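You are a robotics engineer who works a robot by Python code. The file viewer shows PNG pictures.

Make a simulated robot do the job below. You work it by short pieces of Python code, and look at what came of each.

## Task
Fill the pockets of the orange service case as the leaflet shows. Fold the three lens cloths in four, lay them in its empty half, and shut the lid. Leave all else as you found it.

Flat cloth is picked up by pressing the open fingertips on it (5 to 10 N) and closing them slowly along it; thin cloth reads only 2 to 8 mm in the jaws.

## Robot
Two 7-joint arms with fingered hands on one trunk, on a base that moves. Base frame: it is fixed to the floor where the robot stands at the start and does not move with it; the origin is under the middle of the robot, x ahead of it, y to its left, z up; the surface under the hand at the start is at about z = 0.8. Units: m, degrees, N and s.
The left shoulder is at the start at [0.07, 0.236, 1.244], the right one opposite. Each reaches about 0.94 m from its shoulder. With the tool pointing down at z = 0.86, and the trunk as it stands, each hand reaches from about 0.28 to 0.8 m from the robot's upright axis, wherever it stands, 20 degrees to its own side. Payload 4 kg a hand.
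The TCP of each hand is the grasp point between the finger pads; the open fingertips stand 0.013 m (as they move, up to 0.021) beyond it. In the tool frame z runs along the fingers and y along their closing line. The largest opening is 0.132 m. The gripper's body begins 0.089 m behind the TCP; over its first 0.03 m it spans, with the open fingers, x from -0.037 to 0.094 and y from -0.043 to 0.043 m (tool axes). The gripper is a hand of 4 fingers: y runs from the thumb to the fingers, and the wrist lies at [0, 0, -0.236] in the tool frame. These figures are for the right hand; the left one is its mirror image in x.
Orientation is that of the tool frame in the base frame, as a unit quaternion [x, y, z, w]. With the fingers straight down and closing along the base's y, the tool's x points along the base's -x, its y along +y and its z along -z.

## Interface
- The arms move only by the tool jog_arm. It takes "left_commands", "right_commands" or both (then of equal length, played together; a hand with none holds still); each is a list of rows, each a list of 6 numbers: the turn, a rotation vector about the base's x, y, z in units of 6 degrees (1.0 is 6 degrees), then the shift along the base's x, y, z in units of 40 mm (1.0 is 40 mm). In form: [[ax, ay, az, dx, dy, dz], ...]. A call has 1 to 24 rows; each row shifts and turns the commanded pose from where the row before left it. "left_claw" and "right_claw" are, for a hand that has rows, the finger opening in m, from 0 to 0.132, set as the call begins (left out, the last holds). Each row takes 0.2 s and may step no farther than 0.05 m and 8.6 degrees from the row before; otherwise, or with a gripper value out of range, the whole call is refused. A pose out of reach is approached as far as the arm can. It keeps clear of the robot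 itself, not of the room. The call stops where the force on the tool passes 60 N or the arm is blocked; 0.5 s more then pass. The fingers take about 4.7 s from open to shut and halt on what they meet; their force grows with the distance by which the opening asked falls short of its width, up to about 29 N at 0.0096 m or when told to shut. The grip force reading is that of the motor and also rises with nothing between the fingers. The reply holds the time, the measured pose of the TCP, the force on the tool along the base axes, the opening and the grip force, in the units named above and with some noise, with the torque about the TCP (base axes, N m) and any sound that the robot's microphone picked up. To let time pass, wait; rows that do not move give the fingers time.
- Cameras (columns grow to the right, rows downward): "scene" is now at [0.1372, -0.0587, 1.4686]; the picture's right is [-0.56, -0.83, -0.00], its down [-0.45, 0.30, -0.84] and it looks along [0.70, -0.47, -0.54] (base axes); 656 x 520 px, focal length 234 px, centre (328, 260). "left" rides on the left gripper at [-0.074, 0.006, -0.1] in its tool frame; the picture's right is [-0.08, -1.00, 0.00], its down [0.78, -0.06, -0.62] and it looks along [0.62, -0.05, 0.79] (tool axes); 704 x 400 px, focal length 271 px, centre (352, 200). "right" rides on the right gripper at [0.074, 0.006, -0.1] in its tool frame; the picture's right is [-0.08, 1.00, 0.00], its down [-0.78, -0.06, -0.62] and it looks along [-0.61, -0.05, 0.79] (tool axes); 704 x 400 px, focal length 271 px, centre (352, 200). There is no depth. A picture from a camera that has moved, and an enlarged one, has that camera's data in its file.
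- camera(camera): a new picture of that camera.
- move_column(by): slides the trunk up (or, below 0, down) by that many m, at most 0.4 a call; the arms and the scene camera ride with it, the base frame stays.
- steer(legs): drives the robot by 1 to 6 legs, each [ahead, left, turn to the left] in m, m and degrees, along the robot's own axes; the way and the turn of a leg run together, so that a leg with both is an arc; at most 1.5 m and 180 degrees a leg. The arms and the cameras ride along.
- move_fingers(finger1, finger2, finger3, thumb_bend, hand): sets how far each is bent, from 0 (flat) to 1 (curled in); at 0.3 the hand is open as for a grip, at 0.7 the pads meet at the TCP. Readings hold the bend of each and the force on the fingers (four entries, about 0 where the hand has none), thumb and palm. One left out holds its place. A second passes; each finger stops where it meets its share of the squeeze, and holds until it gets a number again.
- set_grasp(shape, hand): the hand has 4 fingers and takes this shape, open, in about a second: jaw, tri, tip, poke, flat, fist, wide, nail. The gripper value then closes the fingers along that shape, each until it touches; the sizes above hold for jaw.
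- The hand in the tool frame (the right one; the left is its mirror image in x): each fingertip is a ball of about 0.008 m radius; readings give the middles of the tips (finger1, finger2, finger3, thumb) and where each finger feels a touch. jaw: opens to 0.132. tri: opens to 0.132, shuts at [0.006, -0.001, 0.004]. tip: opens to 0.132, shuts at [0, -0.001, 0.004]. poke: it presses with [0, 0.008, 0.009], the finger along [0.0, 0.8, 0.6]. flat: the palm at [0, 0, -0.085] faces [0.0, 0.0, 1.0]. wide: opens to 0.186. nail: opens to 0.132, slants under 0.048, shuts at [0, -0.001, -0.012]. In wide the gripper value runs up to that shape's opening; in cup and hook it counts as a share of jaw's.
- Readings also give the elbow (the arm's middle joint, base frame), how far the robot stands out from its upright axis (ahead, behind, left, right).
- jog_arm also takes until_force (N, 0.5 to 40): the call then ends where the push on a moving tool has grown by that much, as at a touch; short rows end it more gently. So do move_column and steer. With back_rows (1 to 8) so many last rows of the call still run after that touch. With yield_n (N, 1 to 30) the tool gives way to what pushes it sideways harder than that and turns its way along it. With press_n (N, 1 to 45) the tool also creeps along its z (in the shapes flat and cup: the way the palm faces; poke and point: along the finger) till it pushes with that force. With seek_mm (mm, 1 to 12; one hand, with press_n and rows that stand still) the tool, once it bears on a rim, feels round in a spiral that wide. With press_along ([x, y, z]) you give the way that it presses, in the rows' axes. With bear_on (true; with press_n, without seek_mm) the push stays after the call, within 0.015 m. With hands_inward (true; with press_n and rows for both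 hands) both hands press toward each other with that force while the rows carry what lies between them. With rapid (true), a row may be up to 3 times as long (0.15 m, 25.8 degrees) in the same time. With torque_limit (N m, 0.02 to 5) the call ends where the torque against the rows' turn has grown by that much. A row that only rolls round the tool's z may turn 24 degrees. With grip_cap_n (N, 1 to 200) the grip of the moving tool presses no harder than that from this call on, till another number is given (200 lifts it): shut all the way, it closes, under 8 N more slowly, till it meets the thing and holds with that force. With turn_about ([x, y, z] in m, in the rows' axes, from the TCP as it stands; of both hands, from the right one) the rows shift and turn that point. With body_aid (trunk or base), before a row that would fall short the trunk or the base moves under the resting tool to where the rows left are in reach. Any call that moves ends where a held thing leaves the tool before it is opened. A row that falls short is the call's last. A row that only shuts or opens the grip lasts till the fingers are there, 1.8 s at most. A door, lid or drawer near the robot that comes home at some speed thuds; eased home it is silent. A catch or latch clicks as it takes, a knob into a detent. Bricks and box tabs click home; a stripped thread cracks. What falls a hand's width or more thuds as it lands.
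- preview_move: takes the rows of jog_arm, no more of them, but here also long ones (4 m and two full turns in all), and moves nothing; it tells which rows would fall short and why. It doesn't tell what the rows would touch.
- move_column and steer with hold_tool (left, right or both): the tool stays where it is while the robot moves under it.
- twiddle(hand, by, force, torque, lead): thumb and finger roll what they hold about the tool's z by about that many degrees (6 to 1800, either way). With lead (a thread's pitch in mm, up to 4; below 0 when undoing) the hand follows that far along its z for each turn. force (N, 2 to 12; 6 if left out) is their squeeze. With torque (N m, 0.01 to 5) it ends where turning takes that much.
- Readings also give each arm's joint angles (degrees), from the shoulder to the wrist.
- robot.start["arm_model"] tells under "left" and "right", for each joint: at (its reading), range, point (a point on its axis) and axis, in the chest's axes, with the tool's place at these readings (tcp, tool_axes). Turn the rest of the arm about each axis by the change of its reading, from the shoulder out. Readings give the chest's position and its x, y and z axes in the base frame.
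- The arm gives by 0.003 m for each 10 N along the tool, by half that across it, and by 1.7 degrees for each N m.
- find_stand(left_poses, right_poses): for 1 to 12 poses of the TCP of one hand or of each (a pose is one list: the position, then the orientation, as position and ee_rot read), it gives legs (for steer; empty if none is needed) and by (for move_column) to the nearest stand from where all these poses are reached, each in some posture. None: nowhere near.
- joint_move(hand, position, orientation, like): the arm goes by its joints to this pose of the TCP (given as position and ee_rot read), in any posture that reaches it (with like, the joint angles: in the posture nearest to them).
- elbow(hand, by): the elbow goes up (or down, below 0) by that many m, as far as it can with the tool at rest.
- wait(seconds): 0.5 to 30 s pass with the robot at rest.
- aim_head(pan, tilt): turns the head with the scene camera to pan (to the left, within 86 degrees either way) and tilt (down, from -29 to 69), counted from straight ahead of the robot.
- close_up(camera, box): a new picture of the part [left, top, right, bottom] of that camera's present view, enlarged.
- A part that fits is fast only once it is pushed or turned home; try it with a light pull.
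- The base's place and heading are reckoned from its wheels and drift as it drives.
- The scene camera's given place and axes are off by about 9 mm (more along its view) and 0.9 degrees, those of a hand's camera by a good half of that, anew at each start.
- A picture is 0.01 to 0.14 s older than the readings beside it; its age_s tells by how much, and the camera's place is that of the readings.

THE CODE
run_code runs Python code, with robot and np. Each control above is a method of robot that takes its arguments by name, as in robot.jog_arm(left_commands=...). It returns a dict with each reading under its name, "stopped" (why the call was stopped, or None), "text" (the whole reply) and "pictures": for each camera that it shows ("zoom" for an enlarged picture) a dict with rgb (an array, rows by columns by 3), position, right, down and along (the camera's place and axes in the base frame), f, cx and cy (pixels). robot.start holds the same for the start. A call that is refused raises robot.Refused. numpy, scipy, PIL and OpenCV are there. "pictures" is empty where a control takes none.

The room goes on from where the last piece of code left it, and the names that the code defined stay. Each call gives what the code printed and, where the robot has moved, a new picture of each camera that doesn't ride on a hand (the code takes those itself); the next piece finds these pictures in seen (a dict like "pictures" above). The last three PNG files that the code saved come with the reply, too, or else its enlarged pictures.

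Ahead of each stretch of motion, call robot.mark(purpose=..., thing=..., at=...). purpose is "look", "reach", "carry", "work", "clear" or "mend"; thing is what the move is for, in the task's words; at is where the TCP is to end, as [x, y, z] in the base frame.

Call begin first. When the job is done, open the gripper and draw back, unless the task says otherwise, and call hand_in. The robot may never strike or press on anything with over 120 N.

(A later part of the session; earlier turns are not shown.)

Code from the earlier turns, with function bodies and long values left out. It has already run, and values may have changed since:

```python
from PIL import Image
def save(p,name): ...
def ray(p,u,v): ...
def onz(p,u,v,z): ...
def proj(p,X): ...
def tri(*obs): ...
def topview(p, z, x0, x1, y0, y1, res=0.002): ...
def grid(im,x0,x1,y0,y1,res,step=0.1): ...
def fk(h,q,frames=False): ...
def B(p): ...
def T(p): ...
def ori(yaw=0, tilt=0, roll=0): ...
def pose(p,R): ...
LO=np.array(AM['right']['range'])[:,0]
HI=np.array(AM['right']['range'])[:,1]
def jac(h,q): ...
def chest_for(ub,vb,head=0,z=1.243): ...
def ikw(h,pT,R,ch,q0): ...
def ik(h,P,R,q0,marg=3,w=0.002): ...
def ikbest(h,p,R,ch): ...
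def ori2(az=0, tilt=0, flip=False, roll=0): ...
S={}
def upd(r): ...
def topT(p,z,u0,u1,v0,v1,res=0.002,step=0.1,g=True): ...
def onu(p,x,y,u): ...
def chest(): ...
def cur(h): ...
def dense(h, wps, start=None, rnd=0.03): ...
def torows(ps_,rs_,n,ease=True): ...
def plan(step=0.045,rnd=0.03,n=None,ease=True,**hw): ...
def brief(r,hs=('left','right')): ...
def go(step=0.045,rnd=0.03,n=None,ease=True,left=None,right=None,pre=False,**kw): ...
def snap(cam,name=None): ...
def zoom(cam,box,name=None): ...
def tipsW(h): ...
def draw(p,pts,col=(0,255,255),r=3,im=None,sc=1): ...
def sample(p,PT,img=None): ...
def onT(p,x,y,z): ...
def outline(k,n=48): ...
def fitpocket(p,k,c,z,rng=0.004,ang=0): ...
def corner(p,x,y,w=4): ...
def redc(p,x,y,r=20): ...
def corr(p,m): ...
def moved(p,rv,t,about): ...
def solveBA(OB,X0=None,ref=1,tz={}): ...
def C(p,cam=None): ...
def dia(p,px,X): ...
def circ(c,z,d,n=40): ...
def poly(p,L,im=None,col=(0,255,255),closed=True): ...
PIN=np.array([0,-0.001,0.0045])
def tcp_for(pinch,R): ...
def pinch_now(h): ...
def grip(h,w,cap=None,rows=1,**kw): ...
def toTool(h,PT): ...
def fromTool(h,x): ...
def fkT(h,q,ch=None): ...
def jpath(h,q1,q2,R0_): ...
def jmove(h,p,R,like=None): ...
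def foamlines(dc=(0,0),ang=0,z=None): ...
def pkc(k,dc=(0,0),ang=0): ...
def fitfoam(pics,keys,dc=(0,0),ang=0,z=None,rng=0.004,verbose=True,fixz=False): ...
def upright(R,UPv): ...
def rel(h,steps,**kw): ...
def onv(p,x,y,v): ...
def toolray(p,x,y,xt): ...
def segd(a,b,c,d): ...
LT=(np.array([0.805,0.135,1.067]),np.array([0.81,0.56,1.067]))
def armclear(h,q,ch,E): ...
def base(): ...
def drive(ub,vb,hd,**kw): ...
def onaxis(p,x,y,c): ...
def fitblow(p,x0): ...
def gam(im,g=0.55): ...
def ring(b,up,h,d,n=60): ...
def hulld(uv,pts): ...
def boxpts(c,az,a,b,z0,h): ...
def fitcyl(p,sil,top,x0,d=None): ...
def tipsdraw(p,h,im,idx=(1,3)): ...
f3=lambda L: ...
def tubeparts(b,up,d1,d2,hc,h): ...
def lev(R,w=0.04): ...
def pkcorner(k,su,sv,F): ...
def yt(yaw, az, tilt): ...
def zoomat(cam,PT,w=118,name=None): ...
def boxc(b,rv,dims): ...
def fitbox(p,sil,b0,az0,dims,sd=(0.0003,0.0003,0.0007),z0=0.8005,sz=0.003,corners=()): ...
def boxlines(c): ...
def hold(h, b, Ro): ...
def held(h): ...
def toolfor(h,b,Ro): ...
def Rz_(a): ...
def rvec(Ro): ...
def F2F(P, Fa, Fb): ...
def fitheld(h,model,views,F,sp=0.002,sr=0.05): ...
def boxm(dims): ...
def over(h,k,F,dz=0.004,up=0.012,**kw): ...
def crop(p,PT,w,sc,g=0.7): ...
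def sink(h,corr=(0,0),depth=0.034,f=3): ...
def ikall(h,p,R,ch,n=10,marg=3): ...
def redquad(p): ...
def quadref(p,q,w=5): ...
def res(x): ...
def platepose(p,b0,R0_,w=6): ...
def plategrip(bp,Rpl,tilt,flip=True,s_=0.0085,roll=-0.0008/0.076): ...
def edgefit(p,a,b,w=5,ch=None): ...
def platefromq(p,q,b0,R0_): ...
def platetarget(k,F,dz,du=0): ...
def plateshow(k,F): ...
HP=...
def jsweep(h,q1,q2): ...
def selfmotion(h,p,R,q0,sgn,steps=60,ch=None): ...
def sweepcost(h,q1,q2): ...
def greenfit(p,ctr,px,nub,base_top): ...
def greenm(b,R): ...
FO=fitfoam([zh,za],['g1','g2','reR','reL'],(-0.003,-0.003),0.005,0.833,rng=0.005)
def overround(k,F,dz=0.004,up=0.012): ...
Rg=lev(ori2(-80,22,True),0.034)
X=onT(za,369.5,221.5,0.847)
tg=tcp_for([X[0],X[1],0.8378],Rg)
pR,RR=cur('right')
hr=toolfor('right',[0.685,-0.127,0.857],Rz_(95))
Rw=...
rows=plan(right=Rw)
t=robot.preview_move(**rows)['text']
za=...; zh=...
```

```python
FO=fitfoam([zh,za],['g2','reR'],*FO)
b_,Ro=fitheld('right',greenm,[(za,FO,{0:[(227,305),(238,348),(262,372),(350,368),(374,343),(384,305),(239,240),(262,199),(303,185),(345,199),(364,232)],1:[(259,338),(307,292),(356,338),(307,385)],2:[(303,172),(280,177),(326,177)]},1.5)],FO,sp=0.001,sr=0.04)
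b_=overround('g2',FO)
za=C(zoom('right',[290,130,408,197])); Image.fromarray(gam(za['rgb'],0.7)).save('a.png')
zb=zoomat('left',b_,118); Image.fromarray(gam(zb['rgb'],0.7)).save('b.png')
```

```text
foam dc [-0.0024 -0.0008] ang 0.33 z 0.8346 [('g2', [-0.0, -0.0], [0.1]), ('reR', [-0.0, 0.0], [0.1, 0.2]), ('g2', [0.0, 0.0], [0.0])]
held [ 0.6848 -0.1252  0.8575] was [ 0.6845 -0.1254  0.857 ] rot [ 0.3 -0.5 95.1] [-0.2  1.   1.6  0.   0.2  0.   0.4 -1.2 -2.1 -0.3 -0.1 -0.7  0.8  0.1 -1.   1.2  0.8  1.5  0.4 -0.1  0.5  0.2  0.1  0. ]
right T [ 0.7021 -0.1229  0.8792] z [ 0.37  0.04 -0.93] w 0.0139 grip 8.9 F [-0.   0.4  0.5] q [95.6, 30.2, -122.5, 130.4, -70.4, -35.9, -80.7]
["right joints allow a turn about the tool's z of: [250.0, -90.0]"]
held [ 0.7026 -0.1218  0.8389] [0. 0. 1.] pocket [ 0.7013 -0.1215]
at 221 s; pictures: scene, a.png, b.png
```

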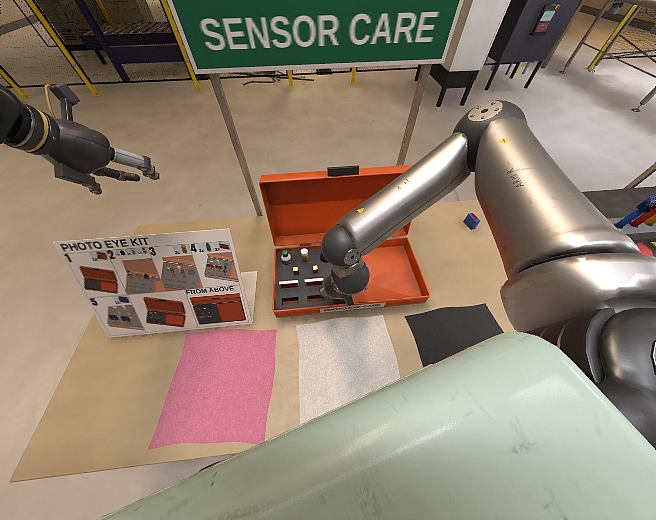

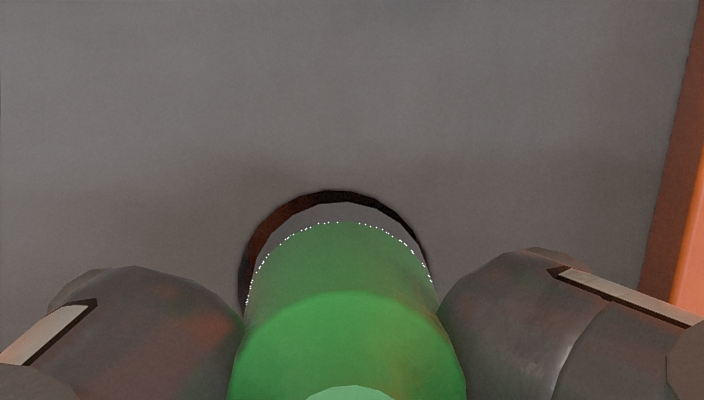

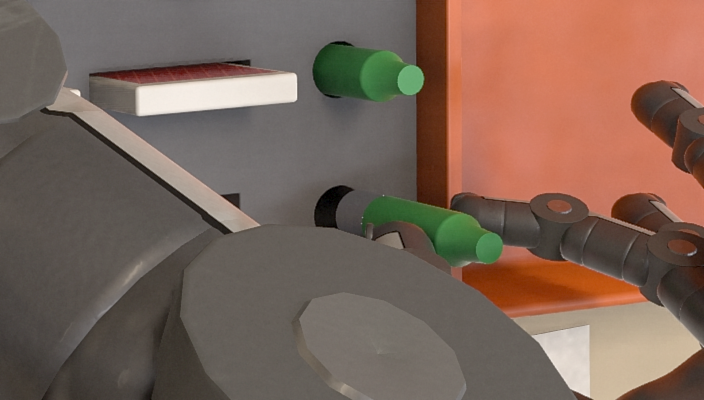

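```python
d=sink('right',(-0.0012,0.0003),depth=0.021,f=2.5); print(S['right_finger forces'])
if d>0.016:
    robot.mark(purpose='clear',thing='second green part',at=list(B([0.70,-0.125,0.90])))
    r=grip('right',0.025)
zb=zoomat('left',b_,118); Image.fromarray(gam(zb['rgb'],0.7)).save('b.png')
pR,RR=cur('right'); Rg=lev(ori2(-76,30,True),0.066)
Rw=[(pR+[0,0,0.04],RR),([0.73,-0.25,0.91],ori2(5,18,True)),([0.82,-0.50,0.92],ori2(-35,22,True)),([0.95,-0.68,0.905],ori2(-72,30,True)),(tcp_for([0.976,-0.694,0.88],Rg),Rg)]
go(right=Rw,pre=True)
```

```text
right T [ 0.7003 -0.1223  0.858 ] z [ 0.37  0.04 -0.93] w 0.0139 grip 9.0 F [-0.   0.3  0.6] q [92.7, 29.7, -123.5, 128.1, -68.5, -38.6, -82.6]
["right joints allow a turn about the tool's z of: [260.0, -90.0]"]
sank 0.0212 base z [ 0.7007 -0.1212  0.8177]
[0.0, 7.8, 0.0, 0.0, 7.9, 0.0]
right T [ 0.7003 -0.1221  0.8583] z [ 0.37  0.04 -0.93] w 0.0238 grip 0.0 F [-0.3  0.2  0.8] q [92.7, 29.7, -123.5, 128.1, -68.5, -38.6, -82.6]
["right joints allow a turn about the tool's z of: [260.0, -90.0]"]
[0.0, 0.0, 0.0, 0.0, 0.0, 0.0] [[0.0229, 0.0971, -0.0067], [0.0001, 0.0209, 0.0051], [-0.0236, 0.0961, -0.0066], [-0.0006, -0.0221, 0.0045]]
17 rows; every row is in reach
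right fingertips at the last pose, as now bent (base frame): [[0.581, -0.988, 0.905], [0.659, -0.984, 0.88], [0.586, -0.949, 0.881], [0.7, -0.988, 0.88]]
at 225 s; pictures: scene, b.png
```

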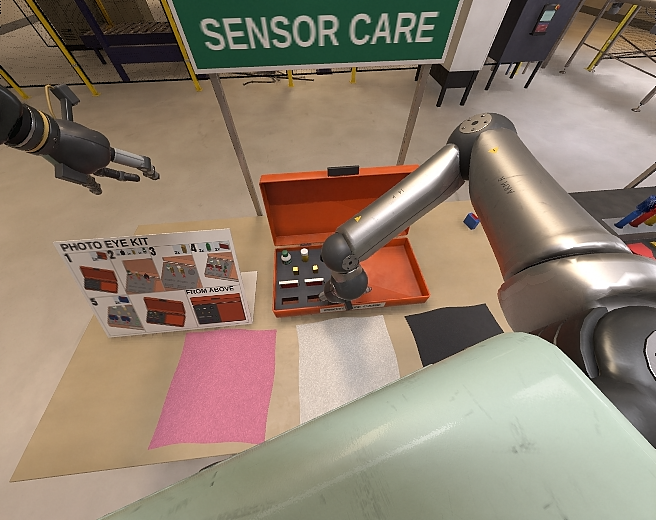

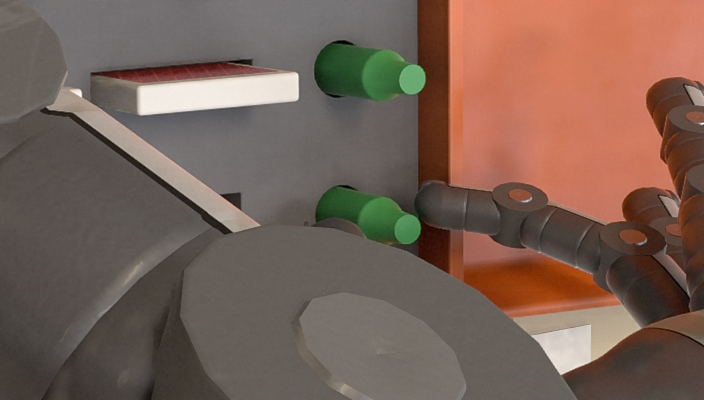

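```python
robot.mark(purpose='reach',thing='first blue sensor',at=list(B([0.976,-0.694,0.84])))
r=go(right=Rw,right_claw=0.066)
za=zoomat('right',[0.976,-0.694,0.83],180,'a.png')
```

```text
right T [ 0.9762 -0.6936  0.8822] z [ 0.1  -0.49 -0.87] w 0.0653 grip 0.0 F [ 0.4 -0.1  0.4] q [77.7, 40.1, -134.8, 11.6, -57.7, 17.8, -98.0]
["right joints allow a turn about the tool's z of: [270.0, -80.0]"]
at 229 s; pictures: scene, a.png
```

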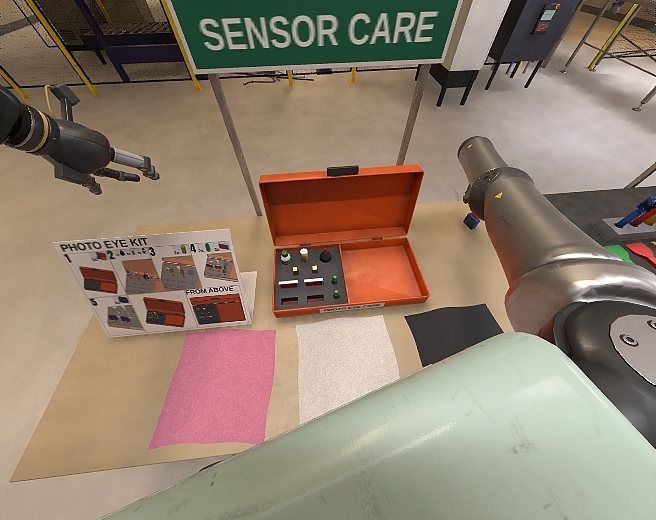

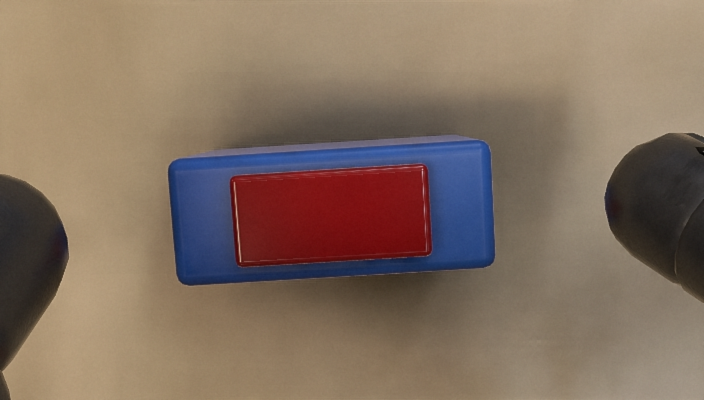

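```python
DS=np.array([0.0193,0.049,0.043])
xs=fitbox(za,[(230,149),(455,135),(491,160),(495,250),(470,268),(205,284),(177,270),(168,175)],[0.976,-0.694],-76,DS,sd=(0.0005,0.0005,0.001))
for tl in (30,34,38):
    Rg=lev(ori2(np.degrees(xs[3]),tl,True),0.066); tg=tcp_for([xs[0],xs[1],xs[2]+0.035],Rg)
    go(right=[(tg+[0,0,0.02],Rg),(tg,Rg)],step=0.015,pre=True)
```

```text
box [ 0.9788 -0.6931  0.8027] -76.6 [0.0192 0.0492 0.0432] [ 0.2 -0.2  0.1  0.  -0.1  0.  -0.3  0.4 -0.1  0.5  0.2  0.7]
3 rows; right hand would fall short: row 3 (row 3: joint 3 at its end (1 is at the shoulder); short by 0.014 m and 0.0 degrees; another posture of the arm reaches the last pose; with body_aid the robot looks for a place from which the rows are in reach)
right fingertips at the last pose, as now bent (base frame): [[0.579, -0.984, 0.866], [0.641, -0.98, 0.839], [0.582, -0.943, 0.845], [0.722, -0.989, 0.839]]
3 rows; every row is in reach
right fingertips at the last pose, as now bent (base frame): [[0.579, -0.982, 0.867], [0.641, -0.98, 0.839], [0.582, -0.943, 0.843], [0.722, -0.989, 0.839]]
5 rows; every row is in reach
right fingertips at the last pose, as now bent (base frame): [[0.58, -0.98, 0.867], [0.641, -0.98, 0.839], [0.582, -0.942, 0.84], [0.722, -0.989, 0.839]]
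at 229 s; pictures: scene
```

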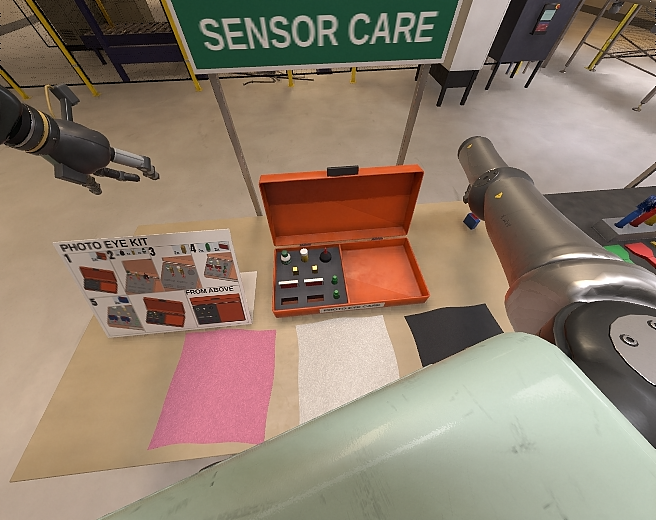

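```python
r=upd(robot.move_column(by=-0.04)); brief(r,['right'])
Rg=lev(ori2(np.degrees(xs[3]),30,True),0.066); tg=tcp_for([xs[0],xs[1],xs[2]+0.0355],Rg)
r=go(right=[(tg,Rg)],n=2,right_claw=0.06)
za=C(zoom('right',[230,120,470,256])); Image.fromarray(tipsdraw(za,'right',poly(za,boxlines(boxc(xs[:3],[0,0,xs[3]],xs[4:]))))).save('a.png')
```

```text
right T [ 0.9765 -0.6943  0.8431] z [ 0.1  -0.49 -0.87] w 0.0653 grip 0.1 F [ 0.2 -0.   0.6] q [77.6, 40.0, -136.7, 11.6, -57.0, 19.2, -96.7]
right T [ 0.9775 -0.6911  0.8423] z [ 0.09 -0.49 -0.87] w 0.0606 grip 0.0 F [0.3 0.1 0.3] q [79.2, 40.4, -139.8, 14.7, -56.3, 19.9, -93.4]
["right joints allow a turn about the tool's z of: [260.0, -80.0]"]
at 231 s; pictures: scene, a.png
```

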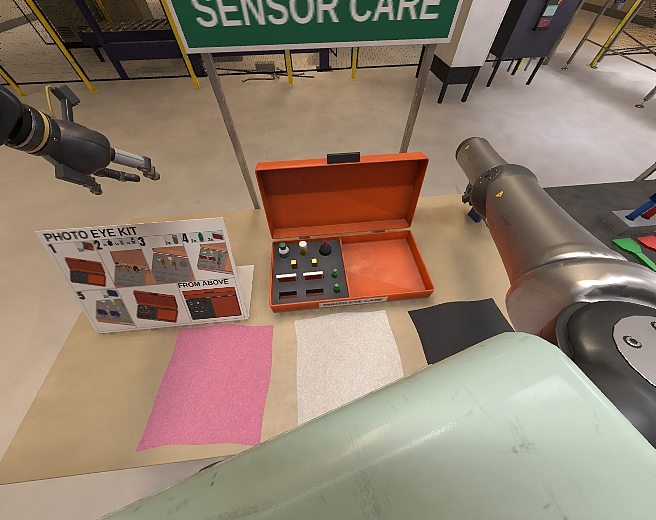

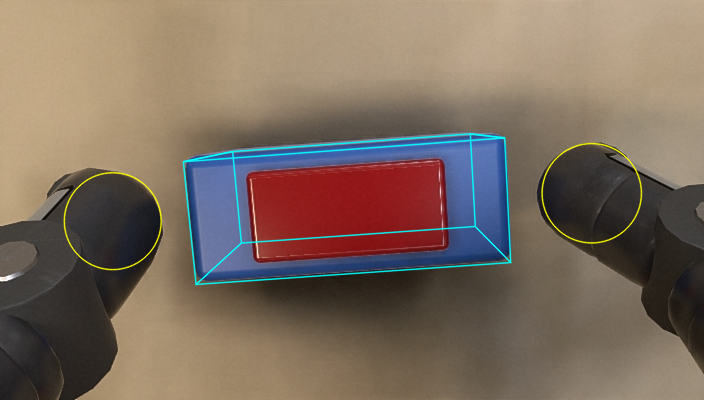

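```python
r=grip('right',0.036,cap=11)
zg=C(zoom('right',[230,120,470,256]))
hold('right',xs[:3],Rz_(np.degrees(xs[3])))
robot.mark(purpose='carry',thing='first blue sensor',at=list(B([0.70,0.02,0.862])))
pR,RR=cur('right'); hr=toolfor('right',[0.682,0.021,0.86],Rz_(0))
Rw=[(pR+[-0.005,0.003,0.05],RR),([0.88,-0.58,0.92],ori2(-45,25,True)),([0.79,-0.36,0.925],ori2(-10,20,True)),([0.71,-0.1,0.925],ori2(5,24,True)),(hr[0]+[0,-0.01,0.015],hr[1]),hr]
rows=plan(right=Rw); t=robot.preview_move(**rows)['text']; print(t)
if 'every row' in t:
    r=go(right=Rw)
    zh=C(zoom('right',[200,40,560,245])); save(zh,'a.png'); za=C(zoom('right',[230,120,470,256],'b.png'))
```

```text
right T [ 0.9774 -0.6911  0.8419] z [ 0.09 -0.49 -0.87] w 0.0447 grip 10.9 F [0.4 0.1 0.4] q [79.1, 40.4, -139.7, 14.7, -56.3, 20.0, -93.4]
["right joints allow a turn about the tool's z of: [260.0, -80.0]"]
[0.0, 10.9, 0.0, 0.0, 10.8, 0.0] [[0.0229, 0.0873, -0.0014], [0.0, 0.0297, 0.005], [-0.023, 0.0873, -0.0009], [0.0005, -0.0318, 0.0027]]
every row is in reach
right fingertips at the last pose, as now bent (base frame): [[0.632, -0.299, 0.915], [0.636, -0.24, 0.897], [0.594, -0.286, 0.892], [0.657, -0.182, 0.897]]
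right T [0.6784 0.0215 0.9006] z [ 0.5  -0.03 -0.87] w 0.0447 grip 10.7 F [-0.1  0.4  0.3] q [113.2, -9.8, -123.6, 119.6, -70.9, -14.8, -38.1]
["right joints allow a turn about the tool's z of: [210.0, -130.0]"]
at 238 s; pictures: scene, a.png, b.png
```

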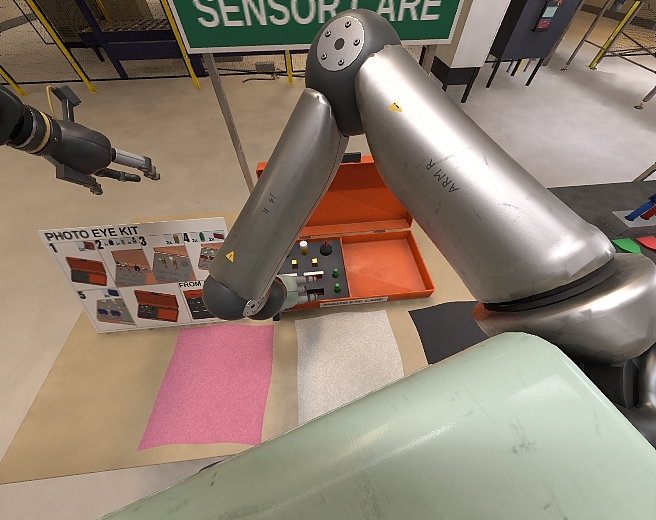

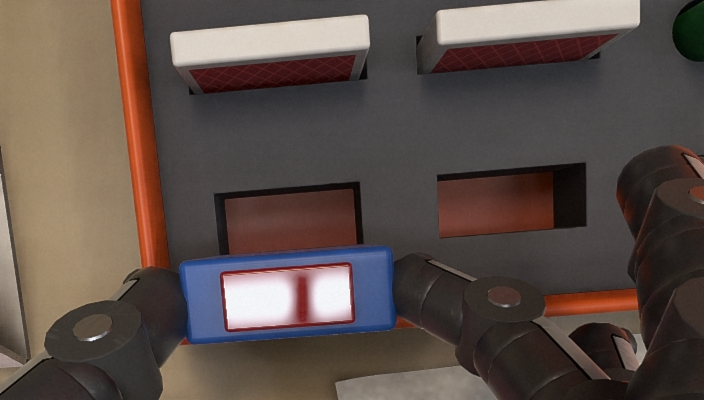

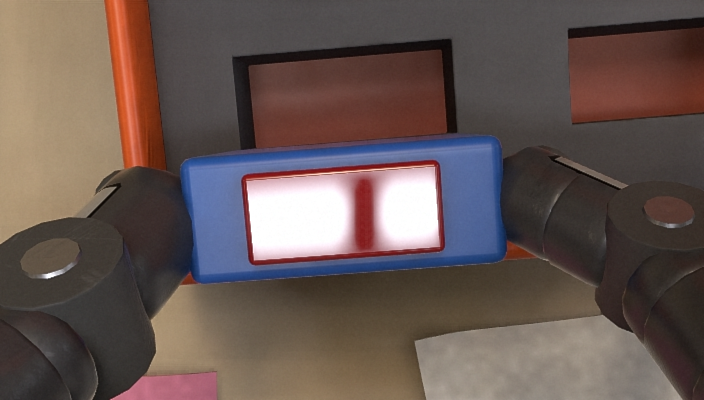

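```python
FO=fitfoam([zh],['reL','reR'],(-0.003,0.0),0.005,0.834)
b_,Ro=fitheld('right',boxm(xs[4:]),[(za,FO,{0:[(240,150.5),(455,133),(502,160),(506,240),(480,263.5),(215,283),(193,262),(181,175),(205,155)]},1.0)],FO,sp=0.001,sr=0.02)
over('right','reL',FO)
za=C(zoom('right',[230,110,470,246])); Image.fromarray(gam(za['rgb'],0.7)).save('a.png')
b_,Ro=held('right'); zb=zoomat('left',b_,150); Image.fromarray(gam(zb['rgb'],0.7)).save('b.png')
```

```text
foam dc [-0.0027 -0.0009] ang 0.5 z 0.8331 [('reL', [0.0, -0.0], [-0.0, 0.1]), ('reR', [-0.0, 0.0], [0.0, 0.0])]
held [0.6809 0.0227 0.8604] was [0.6806 0.0223 0.8614] rot [ 0.  -0.2 -0. ] [-0.7  0.  -0.2 -0.4  0.3  0.3 -1.6  0.8  1.3  0.2  0.4 -1.   0.1 -0.2  0.2]
right T [0.6981 0.0224 0.8767] z [ 0.5  -0.03 -0.87] w 0.0447 grip 10.8 F [ 0.   0.5 -0.1] q [110.1, -9.0, -127.2, 115.7, -68.3, -17.7, -42.7]
["right joints allow a turn about the tool's z of: [220.0, -120.0]"]
held [0.7006 0.0237 0.8365] [-0.  -0.1  0.4] pocket [0.7009 0.0233]
at 239 s; pictures: scene, a.png, b.png
```

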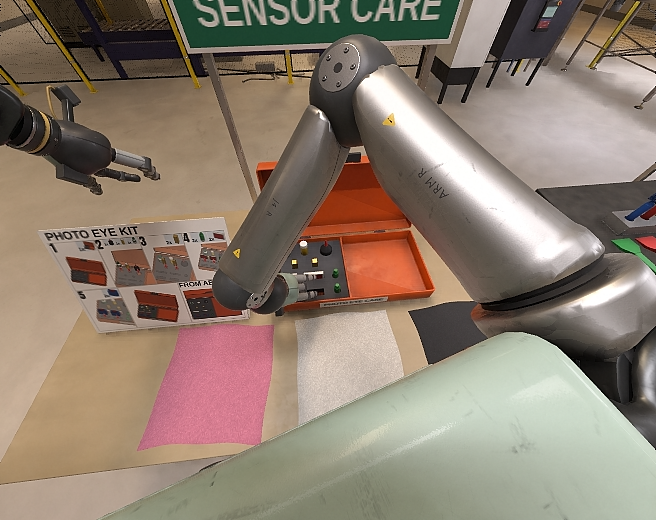

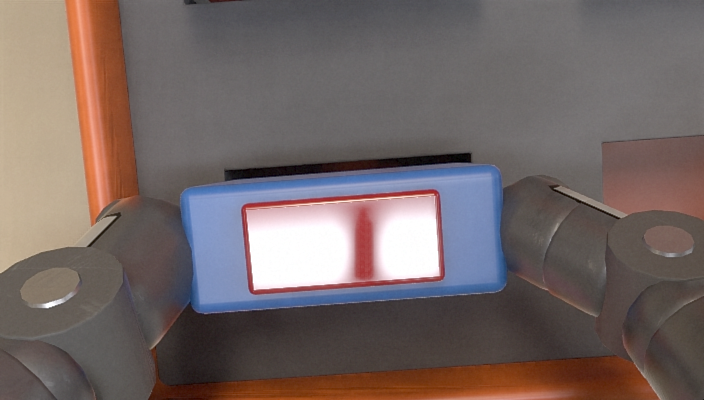

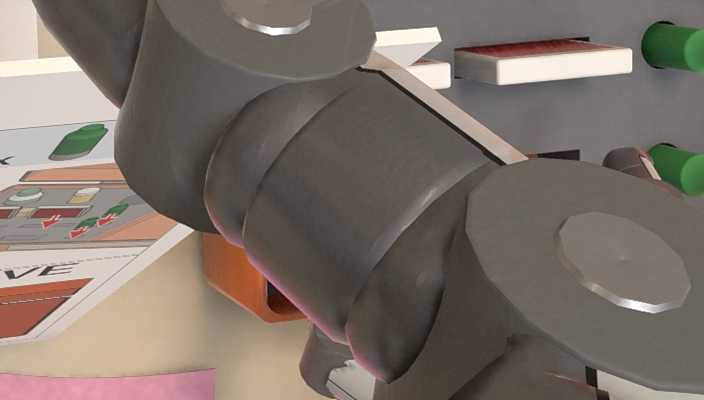

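```python
d=sink('right',(0.0003,0.0),depth=0.013,f=2); print(S['right_finger forces'])
if d>0.011:
    robot.mark(purpose='clear',thing='first blue sensor',at=list(B([0.70,0.02,0.91])))
    r=grip('right',0.057)
za=C(zoom('right',[200,80,560,285])); Image.fromarray(gam(za['rgb'],0.7)).save('a.png')
zs=C(zoom('scene',[245,135,445,295],'b.png'))
zl2b=zoomat('left',[1.005,-0.01,0.83],160,'c.png')
```

```text
right T [0.6984 0.0225 0.8639] z [ 0.5  -0.03 -0.87] w 0.0447 grip 11.0 F [0.1 0.4 0.1] q [108.5, -9.5, -128.4, 114.5, -67.6, -19.0, -43.0]
["right joints allow a turn about the tool's z of: [220.0, -110.0]"]
sank 0.0128 base z [0.7009 0.0238 0.8237]
[0.1, 10.6, 0.1, 0.0, 10.6, 0.0]
right T [0.6984 0.0224 0.8641] z [ 0.5  -0.03 -0.87] w 0.0568 grip 0.0 F [-0.   0.4  0.6] q [108.5, -9.5, -128.4, 114.5, -67.6, -19.0, -43.0]
["right joints allow a turn about the tool's z of: [220.0, -110.0]"]
[0.0, 0.0, 0.0, 0.1, 0.0, 0.0] [[0.0232, 0.0996, -0.01], [0.0, 0.0376, 0.0049], [-0.0232, 0.1013, -0.0117], [0.0003, -0.0373, 0.0043]]
at 242 s; pictures: scene, a.png, b.png, c.png
```

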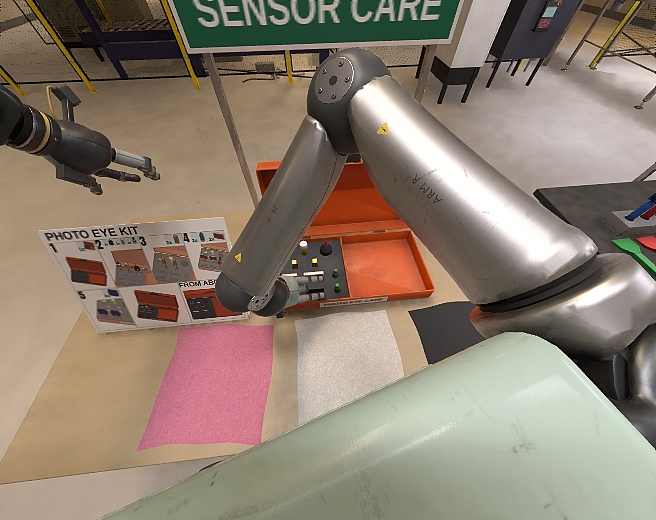

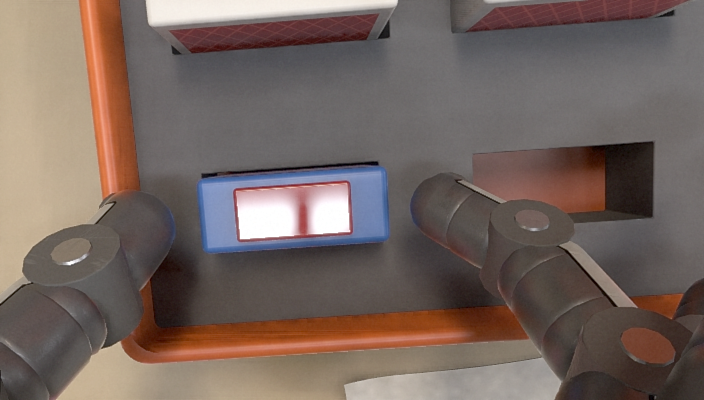

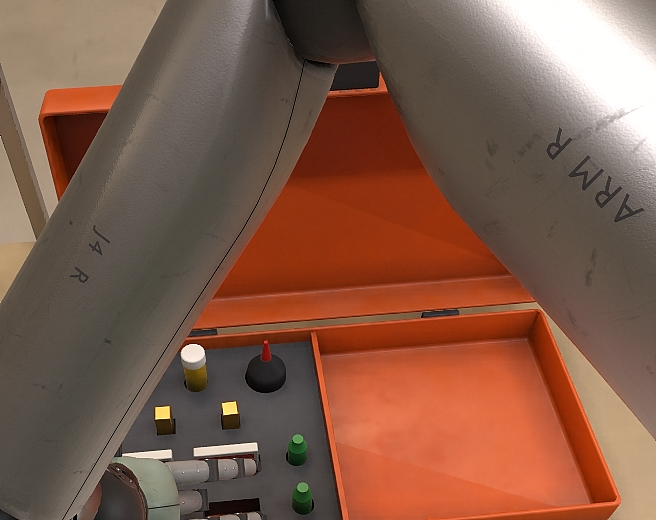

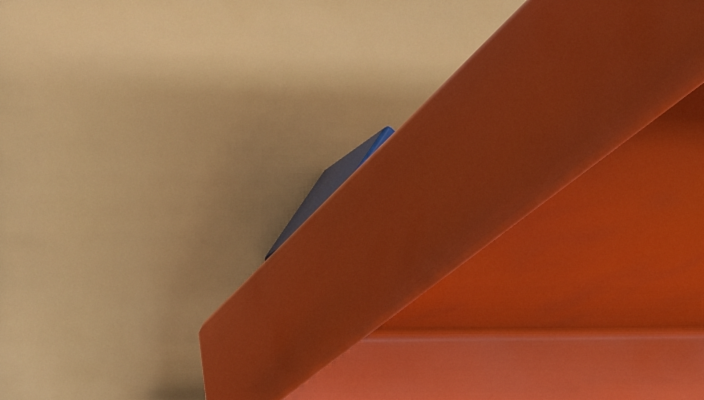

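```python
def lidpt(th,r,dep,v,H=(0.902,0.846)):
    t=np.radians(th); return np.array([H[0]-r*np.cos(t)+dep*np.sin(t),v,H[1]+r*np.sin(t)+dep*np.cos(t)])
sdsL=[[110,10,-120,60,-60,30,-140],[100,40,-130,50,-50,40,-150],[100,20,-120,110,-60,-10,20],[100,0,-110,110,-60,0,-60]]
def ikL(p,R,ch):
    o=[ikw('left',p,R,ch,sd) for sd in sdsL]; o=[x[0] for x in o if x[1]<0.001 and x[2]<0.3]; o.sort(key=lambda q:-np.minimum(q-LO,HI-q).min()); return o[0] if o else None
for st in [(0.29,-0.08,-10,1.29),(0.30,-0.12,-10,1.29),(0.30,-0.14,-5,1.25),(0.28,-0.1,-15,1.33),(0.30,-0.1,-10,1.35)]:
    ch=chest_for(*st); print(st)
    for nm,p,R in [('grasp',[1.005,-0.011,0.84],ori(-38,0)),('grasp8',[1.005,-0.011,0.84],ori(-38,8)),('above',[1.01,0.0,0.95],ori(-38,5)),('high',[1.0,0.1,1.13],ori(-25,20)),('place90',[0.70,-0.055,0.86],ori(90,0)),('place90up',[0.69,-0.055,0.92],ori(90,0)),('place-90',[0.70,-0.055,0.86],ori(-90,0))]:
        q=ikL(p,R,ch); 
        if q is None: print('   ',nm,None); continue
        E=(lidpt(65,0.238,0.05,-0.41),lidpt(65,0.238,0.05,0.07)); print('   ',nm,q.round(0),'lid',round(armclear('left',q,ch,E),3),'leaf',round(armclear('left',q,ch,LT),3))
    for th in (102,65):
        print('    R',th,[q.round(0).tolist() for q in ikall('right',lidpt(th,0.18,0.018,-0.408),ori2(0,65,True),ch)[:2]])
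```

```text
(0.29, -0.08, -10, 1.29)
    grasp [  90.    3. -144.   40.  -49.   38. -157.] lid 0.105 leaf 0.178
    grasp8 [  92.   14. -133.   56.  -46.   21. -156.] lid 0.107 leaf 0.164
    above [ 104.   15. -134.   59.  -56.   30. -158.] lid 0.154 leaf 0.234
    high [ 126.   41. -126.   86.  -63.   18. -149.] lid 0.163 leaf 0.208
    place90 [  98.   21. -123.  117.  -60.   -6.   12.] lid 0.147 leaf 0.208
    place90up [ 104.   23. -118.  123.  -64.   -1.   17.] lid 0.157 leaf 0.222
    place-90 [ 108.   12. -137.  118.  -44.   -2. -163.] lid 0.147 leaf 0.217
    R 102 [[98.0, 50.0, -128.0, 107.0, 1.0, -41.0, -162.0], [109.0, 42.0, -144.0, 107.0, 6.0, -42.0, -151.0]]
    R 65 [[55.0, 70.0, -84.0, 128.0, 6.0, -48.0, 169.0], [55.0, 70.0, -84.0, 128.0, 6.0, -48.0, 169.0]]
(0.3, -0.12, -10, 1.29)
    grasp [  92.   11. -139.   49.  -51.   31. -160.] lid 0.117 leaf 0.187
    grasp8 [  94.   21. -133.   63.  -45.   19. -157.] lid 0.112 leaf 0.17
    above [ 106.   21. -133.   65.  -55.   27. -159.] lid 0.154 leaf 0.234
    high [ 128.   46. -127.   88.  -64.   17. -153.] lid 0.163 leaf 0.208
    place90 [  99.   27. -125.  122.  -59.   -9.   10.] lid 0.147 leaf 0.207
    place90up [ 102.   31. -116.  129.  -68.   -4.   14.] lid 0.157 leaf 0.222
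    place-90 [ 108.   19. -138.  123.  -45.   -6. -166.] lid 0.147 leaf 0.217
    R 102 [[99.0, 46.0, -128.0, 110.0, -0.0, -48.0, -158.0], [50.0, 51.0, -67.0, 110.0, -9.0, -49.0, 169.0]]
    R 65 [[69.0, 65.0, -103.0, 130.0, 14.0, -55.0, 168.0], [72.0, 65.0, -106.0, 130.0, 15.0, -55.0, 169.0]]
(0.3, -0.14, -5, 1.25)
    grasp [  95.    5. -142.   46.  -52.   37. -161.] lid 0.104 leaf 0.18
    grasp8 [  98.   15. -134.   60.  -47.   23. -159.] lid 0.103 leaf 0.161
    above [ 109.   14. -136.   61.  -56.   34. -162.] lid 0.154 leaf 0.234
    high [ 130.   38. -128.   81.  -63.   25. -156.] lid 0.163 leaf 0.208
    place90 [ 103.   26. -122.  123.  -62.   -4.    8.] lid 0.147 leaf 0.209
    place90up [ 108.   29. -115.  129.  -68.    3.   12.] lid 0.157 leaf 0.222
    place-90 [ 112.   20. -134.  124.  -49.   -0. -169.] lid 0.147 leaf 0.217
    R 102 [[104.0, 53.0, -126.0, 118.0, -11.0, -51.0, -152.0], [117.0, 44.0, -144.0, 118.0, -7.0, -50.0, -140.0]]
    R 65 [[112.0, 62.0, -144.0, 138.0, 10.0, -62.0, -168.0], [111.0, 63.0, -142.0, 138.0, 9.0, -62.0, -169.0]]
(0.28, -0.1, -15, 1.33)
    grasp [  86.   12. -142.   41.  -47.   34. -158.] lid 0.115 leaf 0.192
    grasp8 [  89.   22. -134.   56.  -42.   19. -157.] lid 0.113 leaf 0.175
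    above [ 101.   24. -135.   62.  -53.   25. -159.] lid 0.154 leaf 0.234
    high [ 126.   51. -129.   89.  -62.   13. -152.] lid 0.163 leaf 0.208
    place90 [  88.   32. -120.  116.  -63.  -14.    6.] lid 0.145 leaf 0.198
    place90up [ 101.   31. -124.  124.  -61.   -7.   14.] lid 0.157 leaf 0.222
    place-90 [ 101.   23. -138.  118.  -46.   -9. -169.] lid 0.147 leaf 0.217
    R 102 [[93.0, 36.0, -129.0, 98.0, 5.0, -41.0, -159.0], [84.0, 41.0, -115.0, 98.0, 2.0, -41.0, -169.0]]
    R 65 [[62.0, 57.0, -97.0, 119.0, 13.0, -48.0, 166.0], [69.0, 56.0, -106.0, 119.0, 15.0, -48.0, 169.0]]
(0.3, -0.1, -10, 1.35)
    grasp [  83.    4. -144.   36.  -45.   36. -158.] lid 0.113 leaf 0.192
    grasp8 [  86.   15. -135.   53.  -41.   19. -157.] lid 0.113 leaf 0.176
    above [  99.   17. -134.   60.  -51.   25. -158.] lid 0.154 leaf 0.234
    high [ 122.   46. -128.   91.  -58.   12. -149.] lid 0.163 leaf 0.208
    place90 [  85.   26. -119.  113.  -63.  -16.    4.] lid 0.145 leaf 0.197
    place90up [  98.   24. -124.  122.  -60.   -9.   13.] lid 0.157 leaf 0.222
    place-90 [  98.   16. -137.  114.  -45.  -10. -169.] lid 0.147 leaf 0.217
    R 102 [[90.0, 45.0, -130.0, 104.0, 12.0, -45.0, -167.0], [99.0, 39.0, -144.0, 104.0, 15.0, -46.0, -157.0]]
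    R 65 [[60.0, 64.0, -105.0, 123.0, 28.0, -48.0, 159.0], [66.0, 63.0, -111.0, 123.0, 29.0, -48.0, 160.0]]
at 242 s; pictures: none, as the robot has not moved
```

```python
ps=snap('scene','a.png'); pl=snap('left','b.png'); pr=snap('right','c.png')
print(base(), chest()); print(cur('left')[0],cur('right')[0]); print(S['left_joints'] if 'left_joints' in S else [k for k in S])
```

```text
(np.float64(0.2407301960528583), np.float64(-0.07956370220365812), 15.2) (array([ 0.2062, -0.1562,  1.2506]), array([[ 0.9966,  0.0823,  0.0037],
       [-0.0823,  0.9966,  0.0011],
       [-0.0036, -0.0014,  1.    ]]))
[0.8314 0.27   1.1634] [0.6984 0.0224 0.8641]
['stopped', 't', 'left_position', 'left_ee_rot', 'left_contact_force', 'left_moment', 'left_width', 'left_finger_force', 'left_shape', 'left_bend', 'left_finger forces', 'left_fingertips', 'left_joint angles', 'left_elbow', 'right_position', 'right_ee_rot', 'right_contact_force', 'right_moment', 'right_width', 'right_finger_force', 'right_shape', 'right_bend', 'right_finger forces', 'right_fingertips', 'right_joint angles', 'right_elbow', 'trunk travel left (down, up)', 'robot x, y, heading', 'stands out', 'chest position', 'chest axes', 'head pan, tilt', 'arm_model', "left joints allow a turn about the tool's z of", "right joints allow a turn about the tool's z of", 'taken', '2.71 times; it has an f, cx and cy of its own', '1.29 times; it has an f, cx and cy of its own', '6.15 times; it has an f, cx and cy of its own', '2.22 times; it has an f, cx and cy of its own', '2.52 times; it has an f, cx and cy of its own', '3.20 times; it has an f, cx and cy of its own', '5.97 times; it has an f, cx and cy of its own', '5.96 times; it has an f, cx and cy of its own', '5.78 times; it has an f, cx and cy of its own', '3.06 times; it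 has an f, cx and cy of its own', '4.40 times; it has an f, cx and cy of its own', 'left_mean force', 'right_mean force', 'right_touch', '1.60 times; it has an f, cx and cy of its own', 'stopped in row 11 (right hand)', '2.70 times; it has an f, cx and cy of its own', 'left_touch', '1.82 times; it has an f, cx and cy of its own', '2.51 times; it has an f, cx and cy of its own', '2.35 times; it has an f, cx and cy of its own', '1.85 times; it has an f, cx and cy of its own', 'stopped in row 5 (left hand)', 'stopped in row 8 (left hand)', 'left hand out of reach, approached as far as the arm can', '3.91 times; it has an f, cx and cy of its own', '2.93 times; it has an f, cx and cy of its own', '3.05 times; it has an f, cx and cy of its own', '2.42 times; it has an f, cx and cy of its own', '1.95 times; it has an f, cx and cy of its own', '3.51 times; it has an f, cx and cy of its own', 'stopped in row 10 (right hand)', '4.69 times; it has an f, cx and cy of its own', '1.80 times; it has an f, cx and cy of its own', 'stopped in row 10 (left hand)', 'stopped in row 6 (right hand)', '2.20 times; it has an f, cx and cy of its own', '3.08 times; it has an f, cx and cy of its own', '2.86 times; it has an f, cx and cy of its own', 'stopped in row 8 (right hand)', 'right hand out of reach, approached as far as the arm can', '3.25 times; it has an f, cx and cy of its own']
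at 242 s; pictures: a.png, b.png, c.png
```

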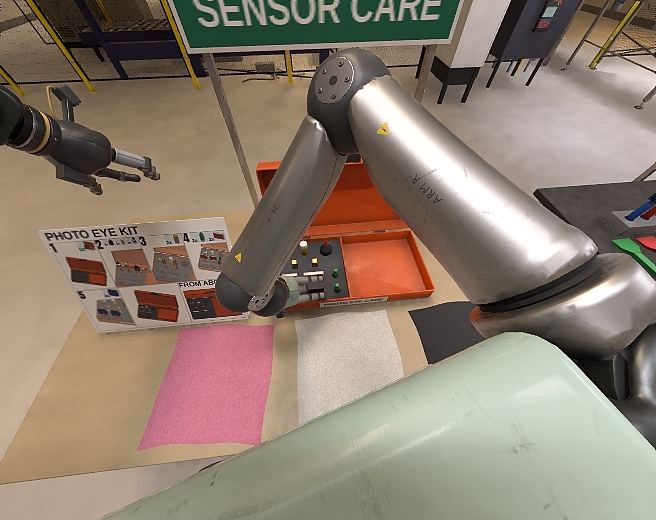

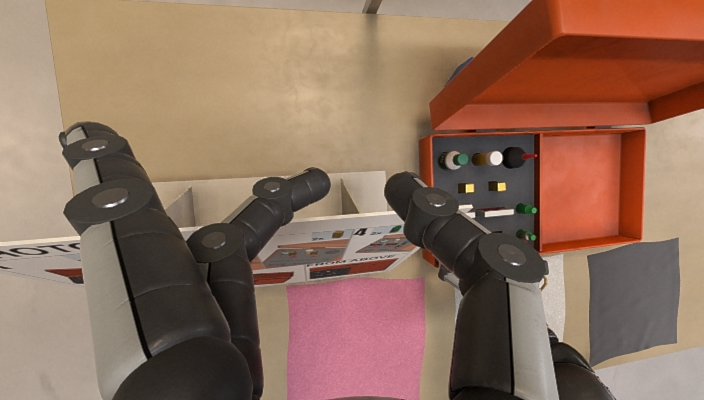

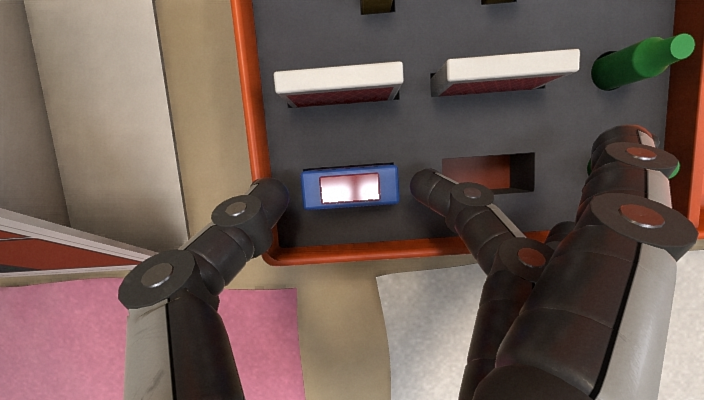

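```python
print(LO,HI,PIN)
qR=np.array(S['right_joint angles']); qL=np.array(S['left_joint angles']); print(qR,qL,T(S['right_elbow']),T(S['left_elbow']))
print(S['right_fingertips'],S['left_fingertips'])
for st in [(0.30,-0.13,-8),(0.30,-0.13,0)]:
  ch=chest_for(*st,1.25)
  for az in (-20,0,15):
    for tilt in (40,55,70):
        out=[]
        q=qR.copy()
        for th in (102,65):
            R=ori2(az,tilt,True); p=lidpt(th,0.18,0.018,-0.408)
            q,e,a=ikw('right',p,R,ch,q); out.append((q.round().astype(int).tolist(),round(e,3),round(a,1)))
        print(st,az,tilt,out)
```

```text
[ -66.  -23. -147.    2.  -84. -115. -172.] [170. 147. 147. 144.  84. 115. 172.] [ 0.     -0.001   0.0045]
[ 108.5   -9.5 -128.4  114.5  -67.6  -19.   -43. ] [ 127.5   45.1 -113.5   98.9  -56.3   14.  -139.6] [ 0.6676 -0.1231  1.34  ] [0.4001 0.4415 1.403 ]
[[0.0232, 0.0996, -0.01], [0.0, 0.0376, 0.0049], [-0.0232, 0.1013, -0.0117], [0.0003, -0.0373, 0.0043]] [[-0.0227, 0.1009, -0.0101], [0.0004, 0.0207, 0.0045], [0.0233, 0.0976, -0.0076], [0.0005, -0.0223, 0.0044]]
(0.3, -0.13, -8) -20 40 [([126, 17, -142, 102, -46, -13, -89], np.float64(0.0), np.float64(0.0)), ([134, 22, -143, 126, -51, -22, -76], np.float64(0.0), np.float64(0.0))]
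(0.3, -0.13, -8) -20 55 [([124, 14, -144, 108, -48, -35, -80], np.float64(0.0), np.float64(0.0)), ([129, 14, -144, 131, -62, -43, -57], np.float64(0.0), np.float64(0.0))]
(0.3, -0.13, -8) -20 70 [([117, 10, -144, 109, -60, -56, -66], np.float64(0.0), np.float64(0.0)), ([120, 9, -144, 129, -81, -58, -38], np.float64(0.013), np.float64(3.8))]
(0.3, -0.13, -8) 0 40 [([127, 28, -144, 105, -31, -12, -117], np.float64(0.0), np.float64(0.0)), ([134, 39, -144, 128, -38, -24, -113], np.float64(0.0), np.float64(0.0))]
(0.3, -0.13, -8) 0 55 [([123, 35, -144, 113, -21, -35, -125], np.float64(0.0), np.float64(0.0)), ([126, 48, -144, 134, -27, -48, -126], np.float64(0.0), np.float64(0.0))]
(0.3, -0.13, -8) 0 70 [([112, 42, -144, 115, 8, -52, -152], np.float64(0.0), np.float64(0.0)), ([111, 56, -144, 135, 14, -61, -169], np.float64(0.009), np.float64(3.1))]
(0.3, -0.13, -8) 15 40 [([126, 35, -144, 103, -23, -5, -138], np.float64(0.0), np.float64(0.0)), ([133, 50, -144, 126, -31, -16, -139], np.float64(0.0), np.float64(0.0))]
(0.3, -0.13, -8) 15 55 [([121, 45, -144, 110, -8, -21, -149], np.float64(0.0), np.float64(0.0)), ([124, 63, -144, 131, -14, -32, -159], np.float64(0.0), np.float64(0.0))]
(0.3, -0.13, -8) 15 70 [([110, 50, -144, 112, 17, -30, -169], np.float64(0.0), np.float64(0.0)), ([118, 64, -144, 132, 3, -38, -169], np.float64(0.02), np.float64(6.6))]
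(0.3, -0.13, 0) -20 40 [([129, 29, -144, 109, -50, -18, -89], np.float64(0.0), np.float64(0.0)), ([135, 34, -144, 132, -59, -26, -74], np.float64(0.0), np.float64(0.0))]
(0.3, -0.13, 0) -20 55 [([125, 27, -144, 115, -55, -40, -80], np.float64(0.0), np.float64(0.0)), ([127, 25, -144, 137, -73, -47, -51], np.float64(0.0), np.float64(0.0))]
(0.3, -0.13, 0) -20 70 [([116, 22, -144, 115, -69, -61, -60], np.float64(0.0), np.float64(0.0)), ([119, 30, -144, 135, -81, -66, -48], np.float64(0.025), np.float64(6.6))]
(0.3, -0.13, 0) 0 40 [([130, 43, -144, 111, -38, -17, -120], np.float64(0.0), np.float64(0.0)), ([137, 55, -144, 134, -48, -28, -114], np.float64(0.0), np.float64(0.0))]
(0.3, -0.13, 0) 0 55 [([125, 51, -144, 119, -26, -39, -130], np.float64(0.0), np.float64(0.0)), ([128, 66, -144, 139, -34, -51, -132], np.float64(0.0), np.float64(0.0))]
(0.3, -0.13, 0) 0 70 [([111, 58, -144, 121, 13, -54, -165], np.float64(0.0), np.float64(0.0)), ([115, 72, -144, 140, 4, -63, -169], np.float64(0.015), np.float64(5.1))]
(0.3, -0.13, 0) 15 40 [([129, 51, -144, 109, -30, -9, -142], np.float64(0.0), np.float64(0.0)), ([137, 68, -144, 131, -42, -20, -142], np.float64(0.0), np.float64(0.0))]
(0.3, -0.13, 0) 15 55 [([124, 61, -144, 116, -14, -24, -156], np.float64(0.0), np.float64(0.0)), ([129, 83, -144, 136, -23, -33, -165], np.float64(0.0), np.float64(0.0))]
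(0.3, -0.13, 0) 15 70 [([115, 65, -144, 117, 8, -31, -169], np.float64(0.01), np.float64(3.3)), ([125, 82, -144, 138, -10, -40, -169], np.float64(0.027), np.float64(8.6))]
at 242 s; pictures: none, as the robot has not moved
```

```python
print(HP.shape, HP.round(3)[:40])
def liddist(P,th,H=(0.902,0.846)):
    P=np.atleast_2d(P); t=np.radians(th); du=P[:,0]-H[0]; dz=P[:,2]-H[1]
    r=-du*np.cos(t)+dz*np.sin(t); d=du*np.sin(t)+dz*np.cos(t)
    Q=np.stack([r,d,P[:,1]],1); lo=np.array([0,0,-0.41]); hi=np.array([0.238,0.05,0.066])
    return np.linalg.norm(np.maximum(np.maximum(lo-Q,Q-hi),0),axis=1)
def armpts(h,q,ch):
    P,R,pts=fkT(h,q,ch); t=np.linspace(0,1,25)[:,None]
    return pts[3]+(pts[5]-pts[3])*t, pts[5]+(P-T(R@[0,0,0.09])-pts[5])*t
for st in [(0.30,-0.13,-8),(0.30,-0.08,-8),(0.30,-0.05,-15),(0.30,0.0,-15),(0.32,-0.08,-8),(0.33,-0.05,-10),(0.33,0.0,-10),(0.33,-0.08,0)]:
  for cz in (1.25,1.29):
    ch=chest_for(*st,cz)
    R=ori(-38,0); p=np.array([1.005,-0.011,0.842])
    q,e,a=ikw('left',p,R,ch,[94,15,-135,55,-48,25,-158])
    fa,ha=armpts('left',q,ch)
    cl=[(th,round(liddist(fa,th).min(),3),round(liddist(ha,th).min(),3)) for th in (80,72,65)]
    q2,e2,a2=ikw('left',[0.701,-0.056,0.86],ori(90,0),ch,[100,26,-123,122,-60,-6,10])
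    q3,e3,a3=ikw('right',lidpt(68,0.18,0.018,-0.408),ori2(-5,62,True),ch,[126,48,-144,134,-27,-48,-126])
    print(st,cz,q.round().astype(int).tolist(),round(e,3),np.array(cl)[:,1:].ravel(),q2.round().astype(int).tolist(),round(e2,3),q3.round().astype(int).tolist(),round(e3,3))
```

```text
(7, 3) [[ 0.     0.     0.013]
 [ 0.023  0.111 -0.01 ]
 [-0.023  0.111 -0.01 ]
 [ 0.    -0.075 -0.045]
 [ 0.094  0.    -0.1  ]
 [-0.045  0.    -0.1  ]
 [ 0.     0.    -0.236]]
(0.3, -0.13, -8) 1.25 [96, 10, -139, 51, -53, 33, -161] 0.0 [0.048 0.066 0.068 0.075 0.09  0.08 ] [103, 28, -122, 125, -62, -4, 10] 0.0 [121, 45, -143, 134, -26, -61, -122] 0.0
(0.3, -0.13, -8) 1.29 [92, 9, -140, 46, -50, 33, -161] 0.0 [0.049 0.066 0.071 0.075 0.093 0.08 ] [99, 26, -125, 121, -59, -9, 8] 0.0 [112, 47, -144, 131, -6, -64, -142] 0.0
(0.3, -0.08, -8) 1.25 [95, 4, -140, 45, -54, 36, -158] 0.0 [0.045 0.066 0.065 0.075 0.086 0.08 ] [102, 20, -119, 120, -63, -2, 15] 0.0 [120, 60, -144, 133, -11, -55, -148] 0.0
(0.3, -0.08, -8) 1.29 [90, 1, -142, 40, -50, 37, -157] 0.0 [0.046 0.066 0.067 0.075 0.088 0.08 ] [97, 18, -122, 116, -60, -6, 12] 0.0 [110, 60, -144, 130, 5, -57, -162] 0.0
(0.3, -0.05, -15) 1.25 [97, 13, -135, 55, -55, 29, -155] 0.0 [0.052 0.066 0.075 0.075 0.097 0.08 ] [102, 23, -120, 122, -63, -3, 20] 0.0 [119, 52, -144, 127, -7, -48, -148] 0.0
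(0.3, -0.05, -15) 1.29 [92, 12, -136, 51, -53, 29, -155] 0.0 [0.054 0.066 0.077 0.075 0.1   0.08 ] [97, 22, -122, 118, -61, -8, 18] 0.0 [111, 51, -144, 124, 4, -50, -157] 0.0
(0.3, 0.0, -15) 1.25 [95, 5, -137, 47, -56, 33, -153] 0.0 [0.049 0.066 0.07  0.075 0.091 0.08 ] [100, 15, -117, 115, -64, -1, 22] 0.0 [119, 60, -144, 124, -4, -41, -157] 0.0
(0.3, 0.0, -15) 1.29 [90, 3, -139, 42, -53, 34, -153] 0.0 [0.05  0.066 0.072 0.075 0.093 0.08 ] [96, 14, -120, 112, -62, -5, 20] 0.0 [111, 59, -144, 121, 5, -42, -164] 0.0
(0.32, -0.08, -8) 1.25 [97, 7, -135, 54, -55, 30, -156] 0.0 [0.051 0.066 0.073 0.075 0.095 0.08 ] [102, 19, -119, 123, -63, -4, 18] 0.0 [119, 65, -144, 136, -9, -57, -153] 0.0
(0.32, -0.08, -8) 1.29 [92, 6, -137, 50, -52, 30, -157] 0.0 [0.053 0.066 0.076 0.075 0.099 0.08 ] [97, 18, -122, 119, -61, -8, 15] 0.0 [108, 64, -144, 133, 10, -58, -169] 0.0
(0.33, -0.05, -10) 1.25 [97, 9, -133, 58, -56, 27, -153] 0.0 [0.055 0.066 0.078 0.075 0.101 0.08 ] [101, 16, -118, 122, -64, -4, 23] 0.0 [119, 69, -144, 135, -6, -52, -160] 0.0
(0.33, -0.05, -10) 1.29 [92, 7, -135, 54, -53, 27, -153] 0.0 [0.057 0.066 0.081 0.075 0.104 0.08 ] [96, 15, -121, 119, -62, -8, 20] 0.0 [110, 67, -144, 132, 6, -53, -169] 0.002
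(0.33, 0.0, -10) 1.25 [95, 1, -134, 50, -57, 31, -152] 0.0 [0.051 0.066 0.073 0.075 0.095 0.08 ] [100, 8, -115, 115, -65, -1, 24] 0.0 [121, 79, -144, 132, -7, -43, -168] 0.0
(0.33, 0.0, -10) 1.29 [90, -1, -136, 45, -54, 31, -152] 0.0 [0.053 0.066 0.075 0.075 0.098 0.08 ] [95, 7, -118, 112, -63, -5, 22] 0.0 [114, 75, -144, 129, 0, -44, -169] 0.006
(0.33, -0.08, 0) 1.25 [94, -7, -141, 43, -53, 38, -157] 0.0 [0.044 0.066 0.063 0.075 0.083 0.08 ] [101, 10, -117, 118, -63, -2, 15] 0.0 [119, 87, -144, 141, -7, -57, -169] 0.01
(0.33, -0.08, 0) 1.29 [89, -9, -144, 37, -50, 39, -157] 0.0 [0.044 0.066 0.064 0.074 0.084 0.08 ] [96, 9, -120, 114, -61, -6, 12] 0.0 [113, 82, -144, 139, -2, -59, -169] 0.008
at 242 s; pictures: none, as the robot has not moved
```

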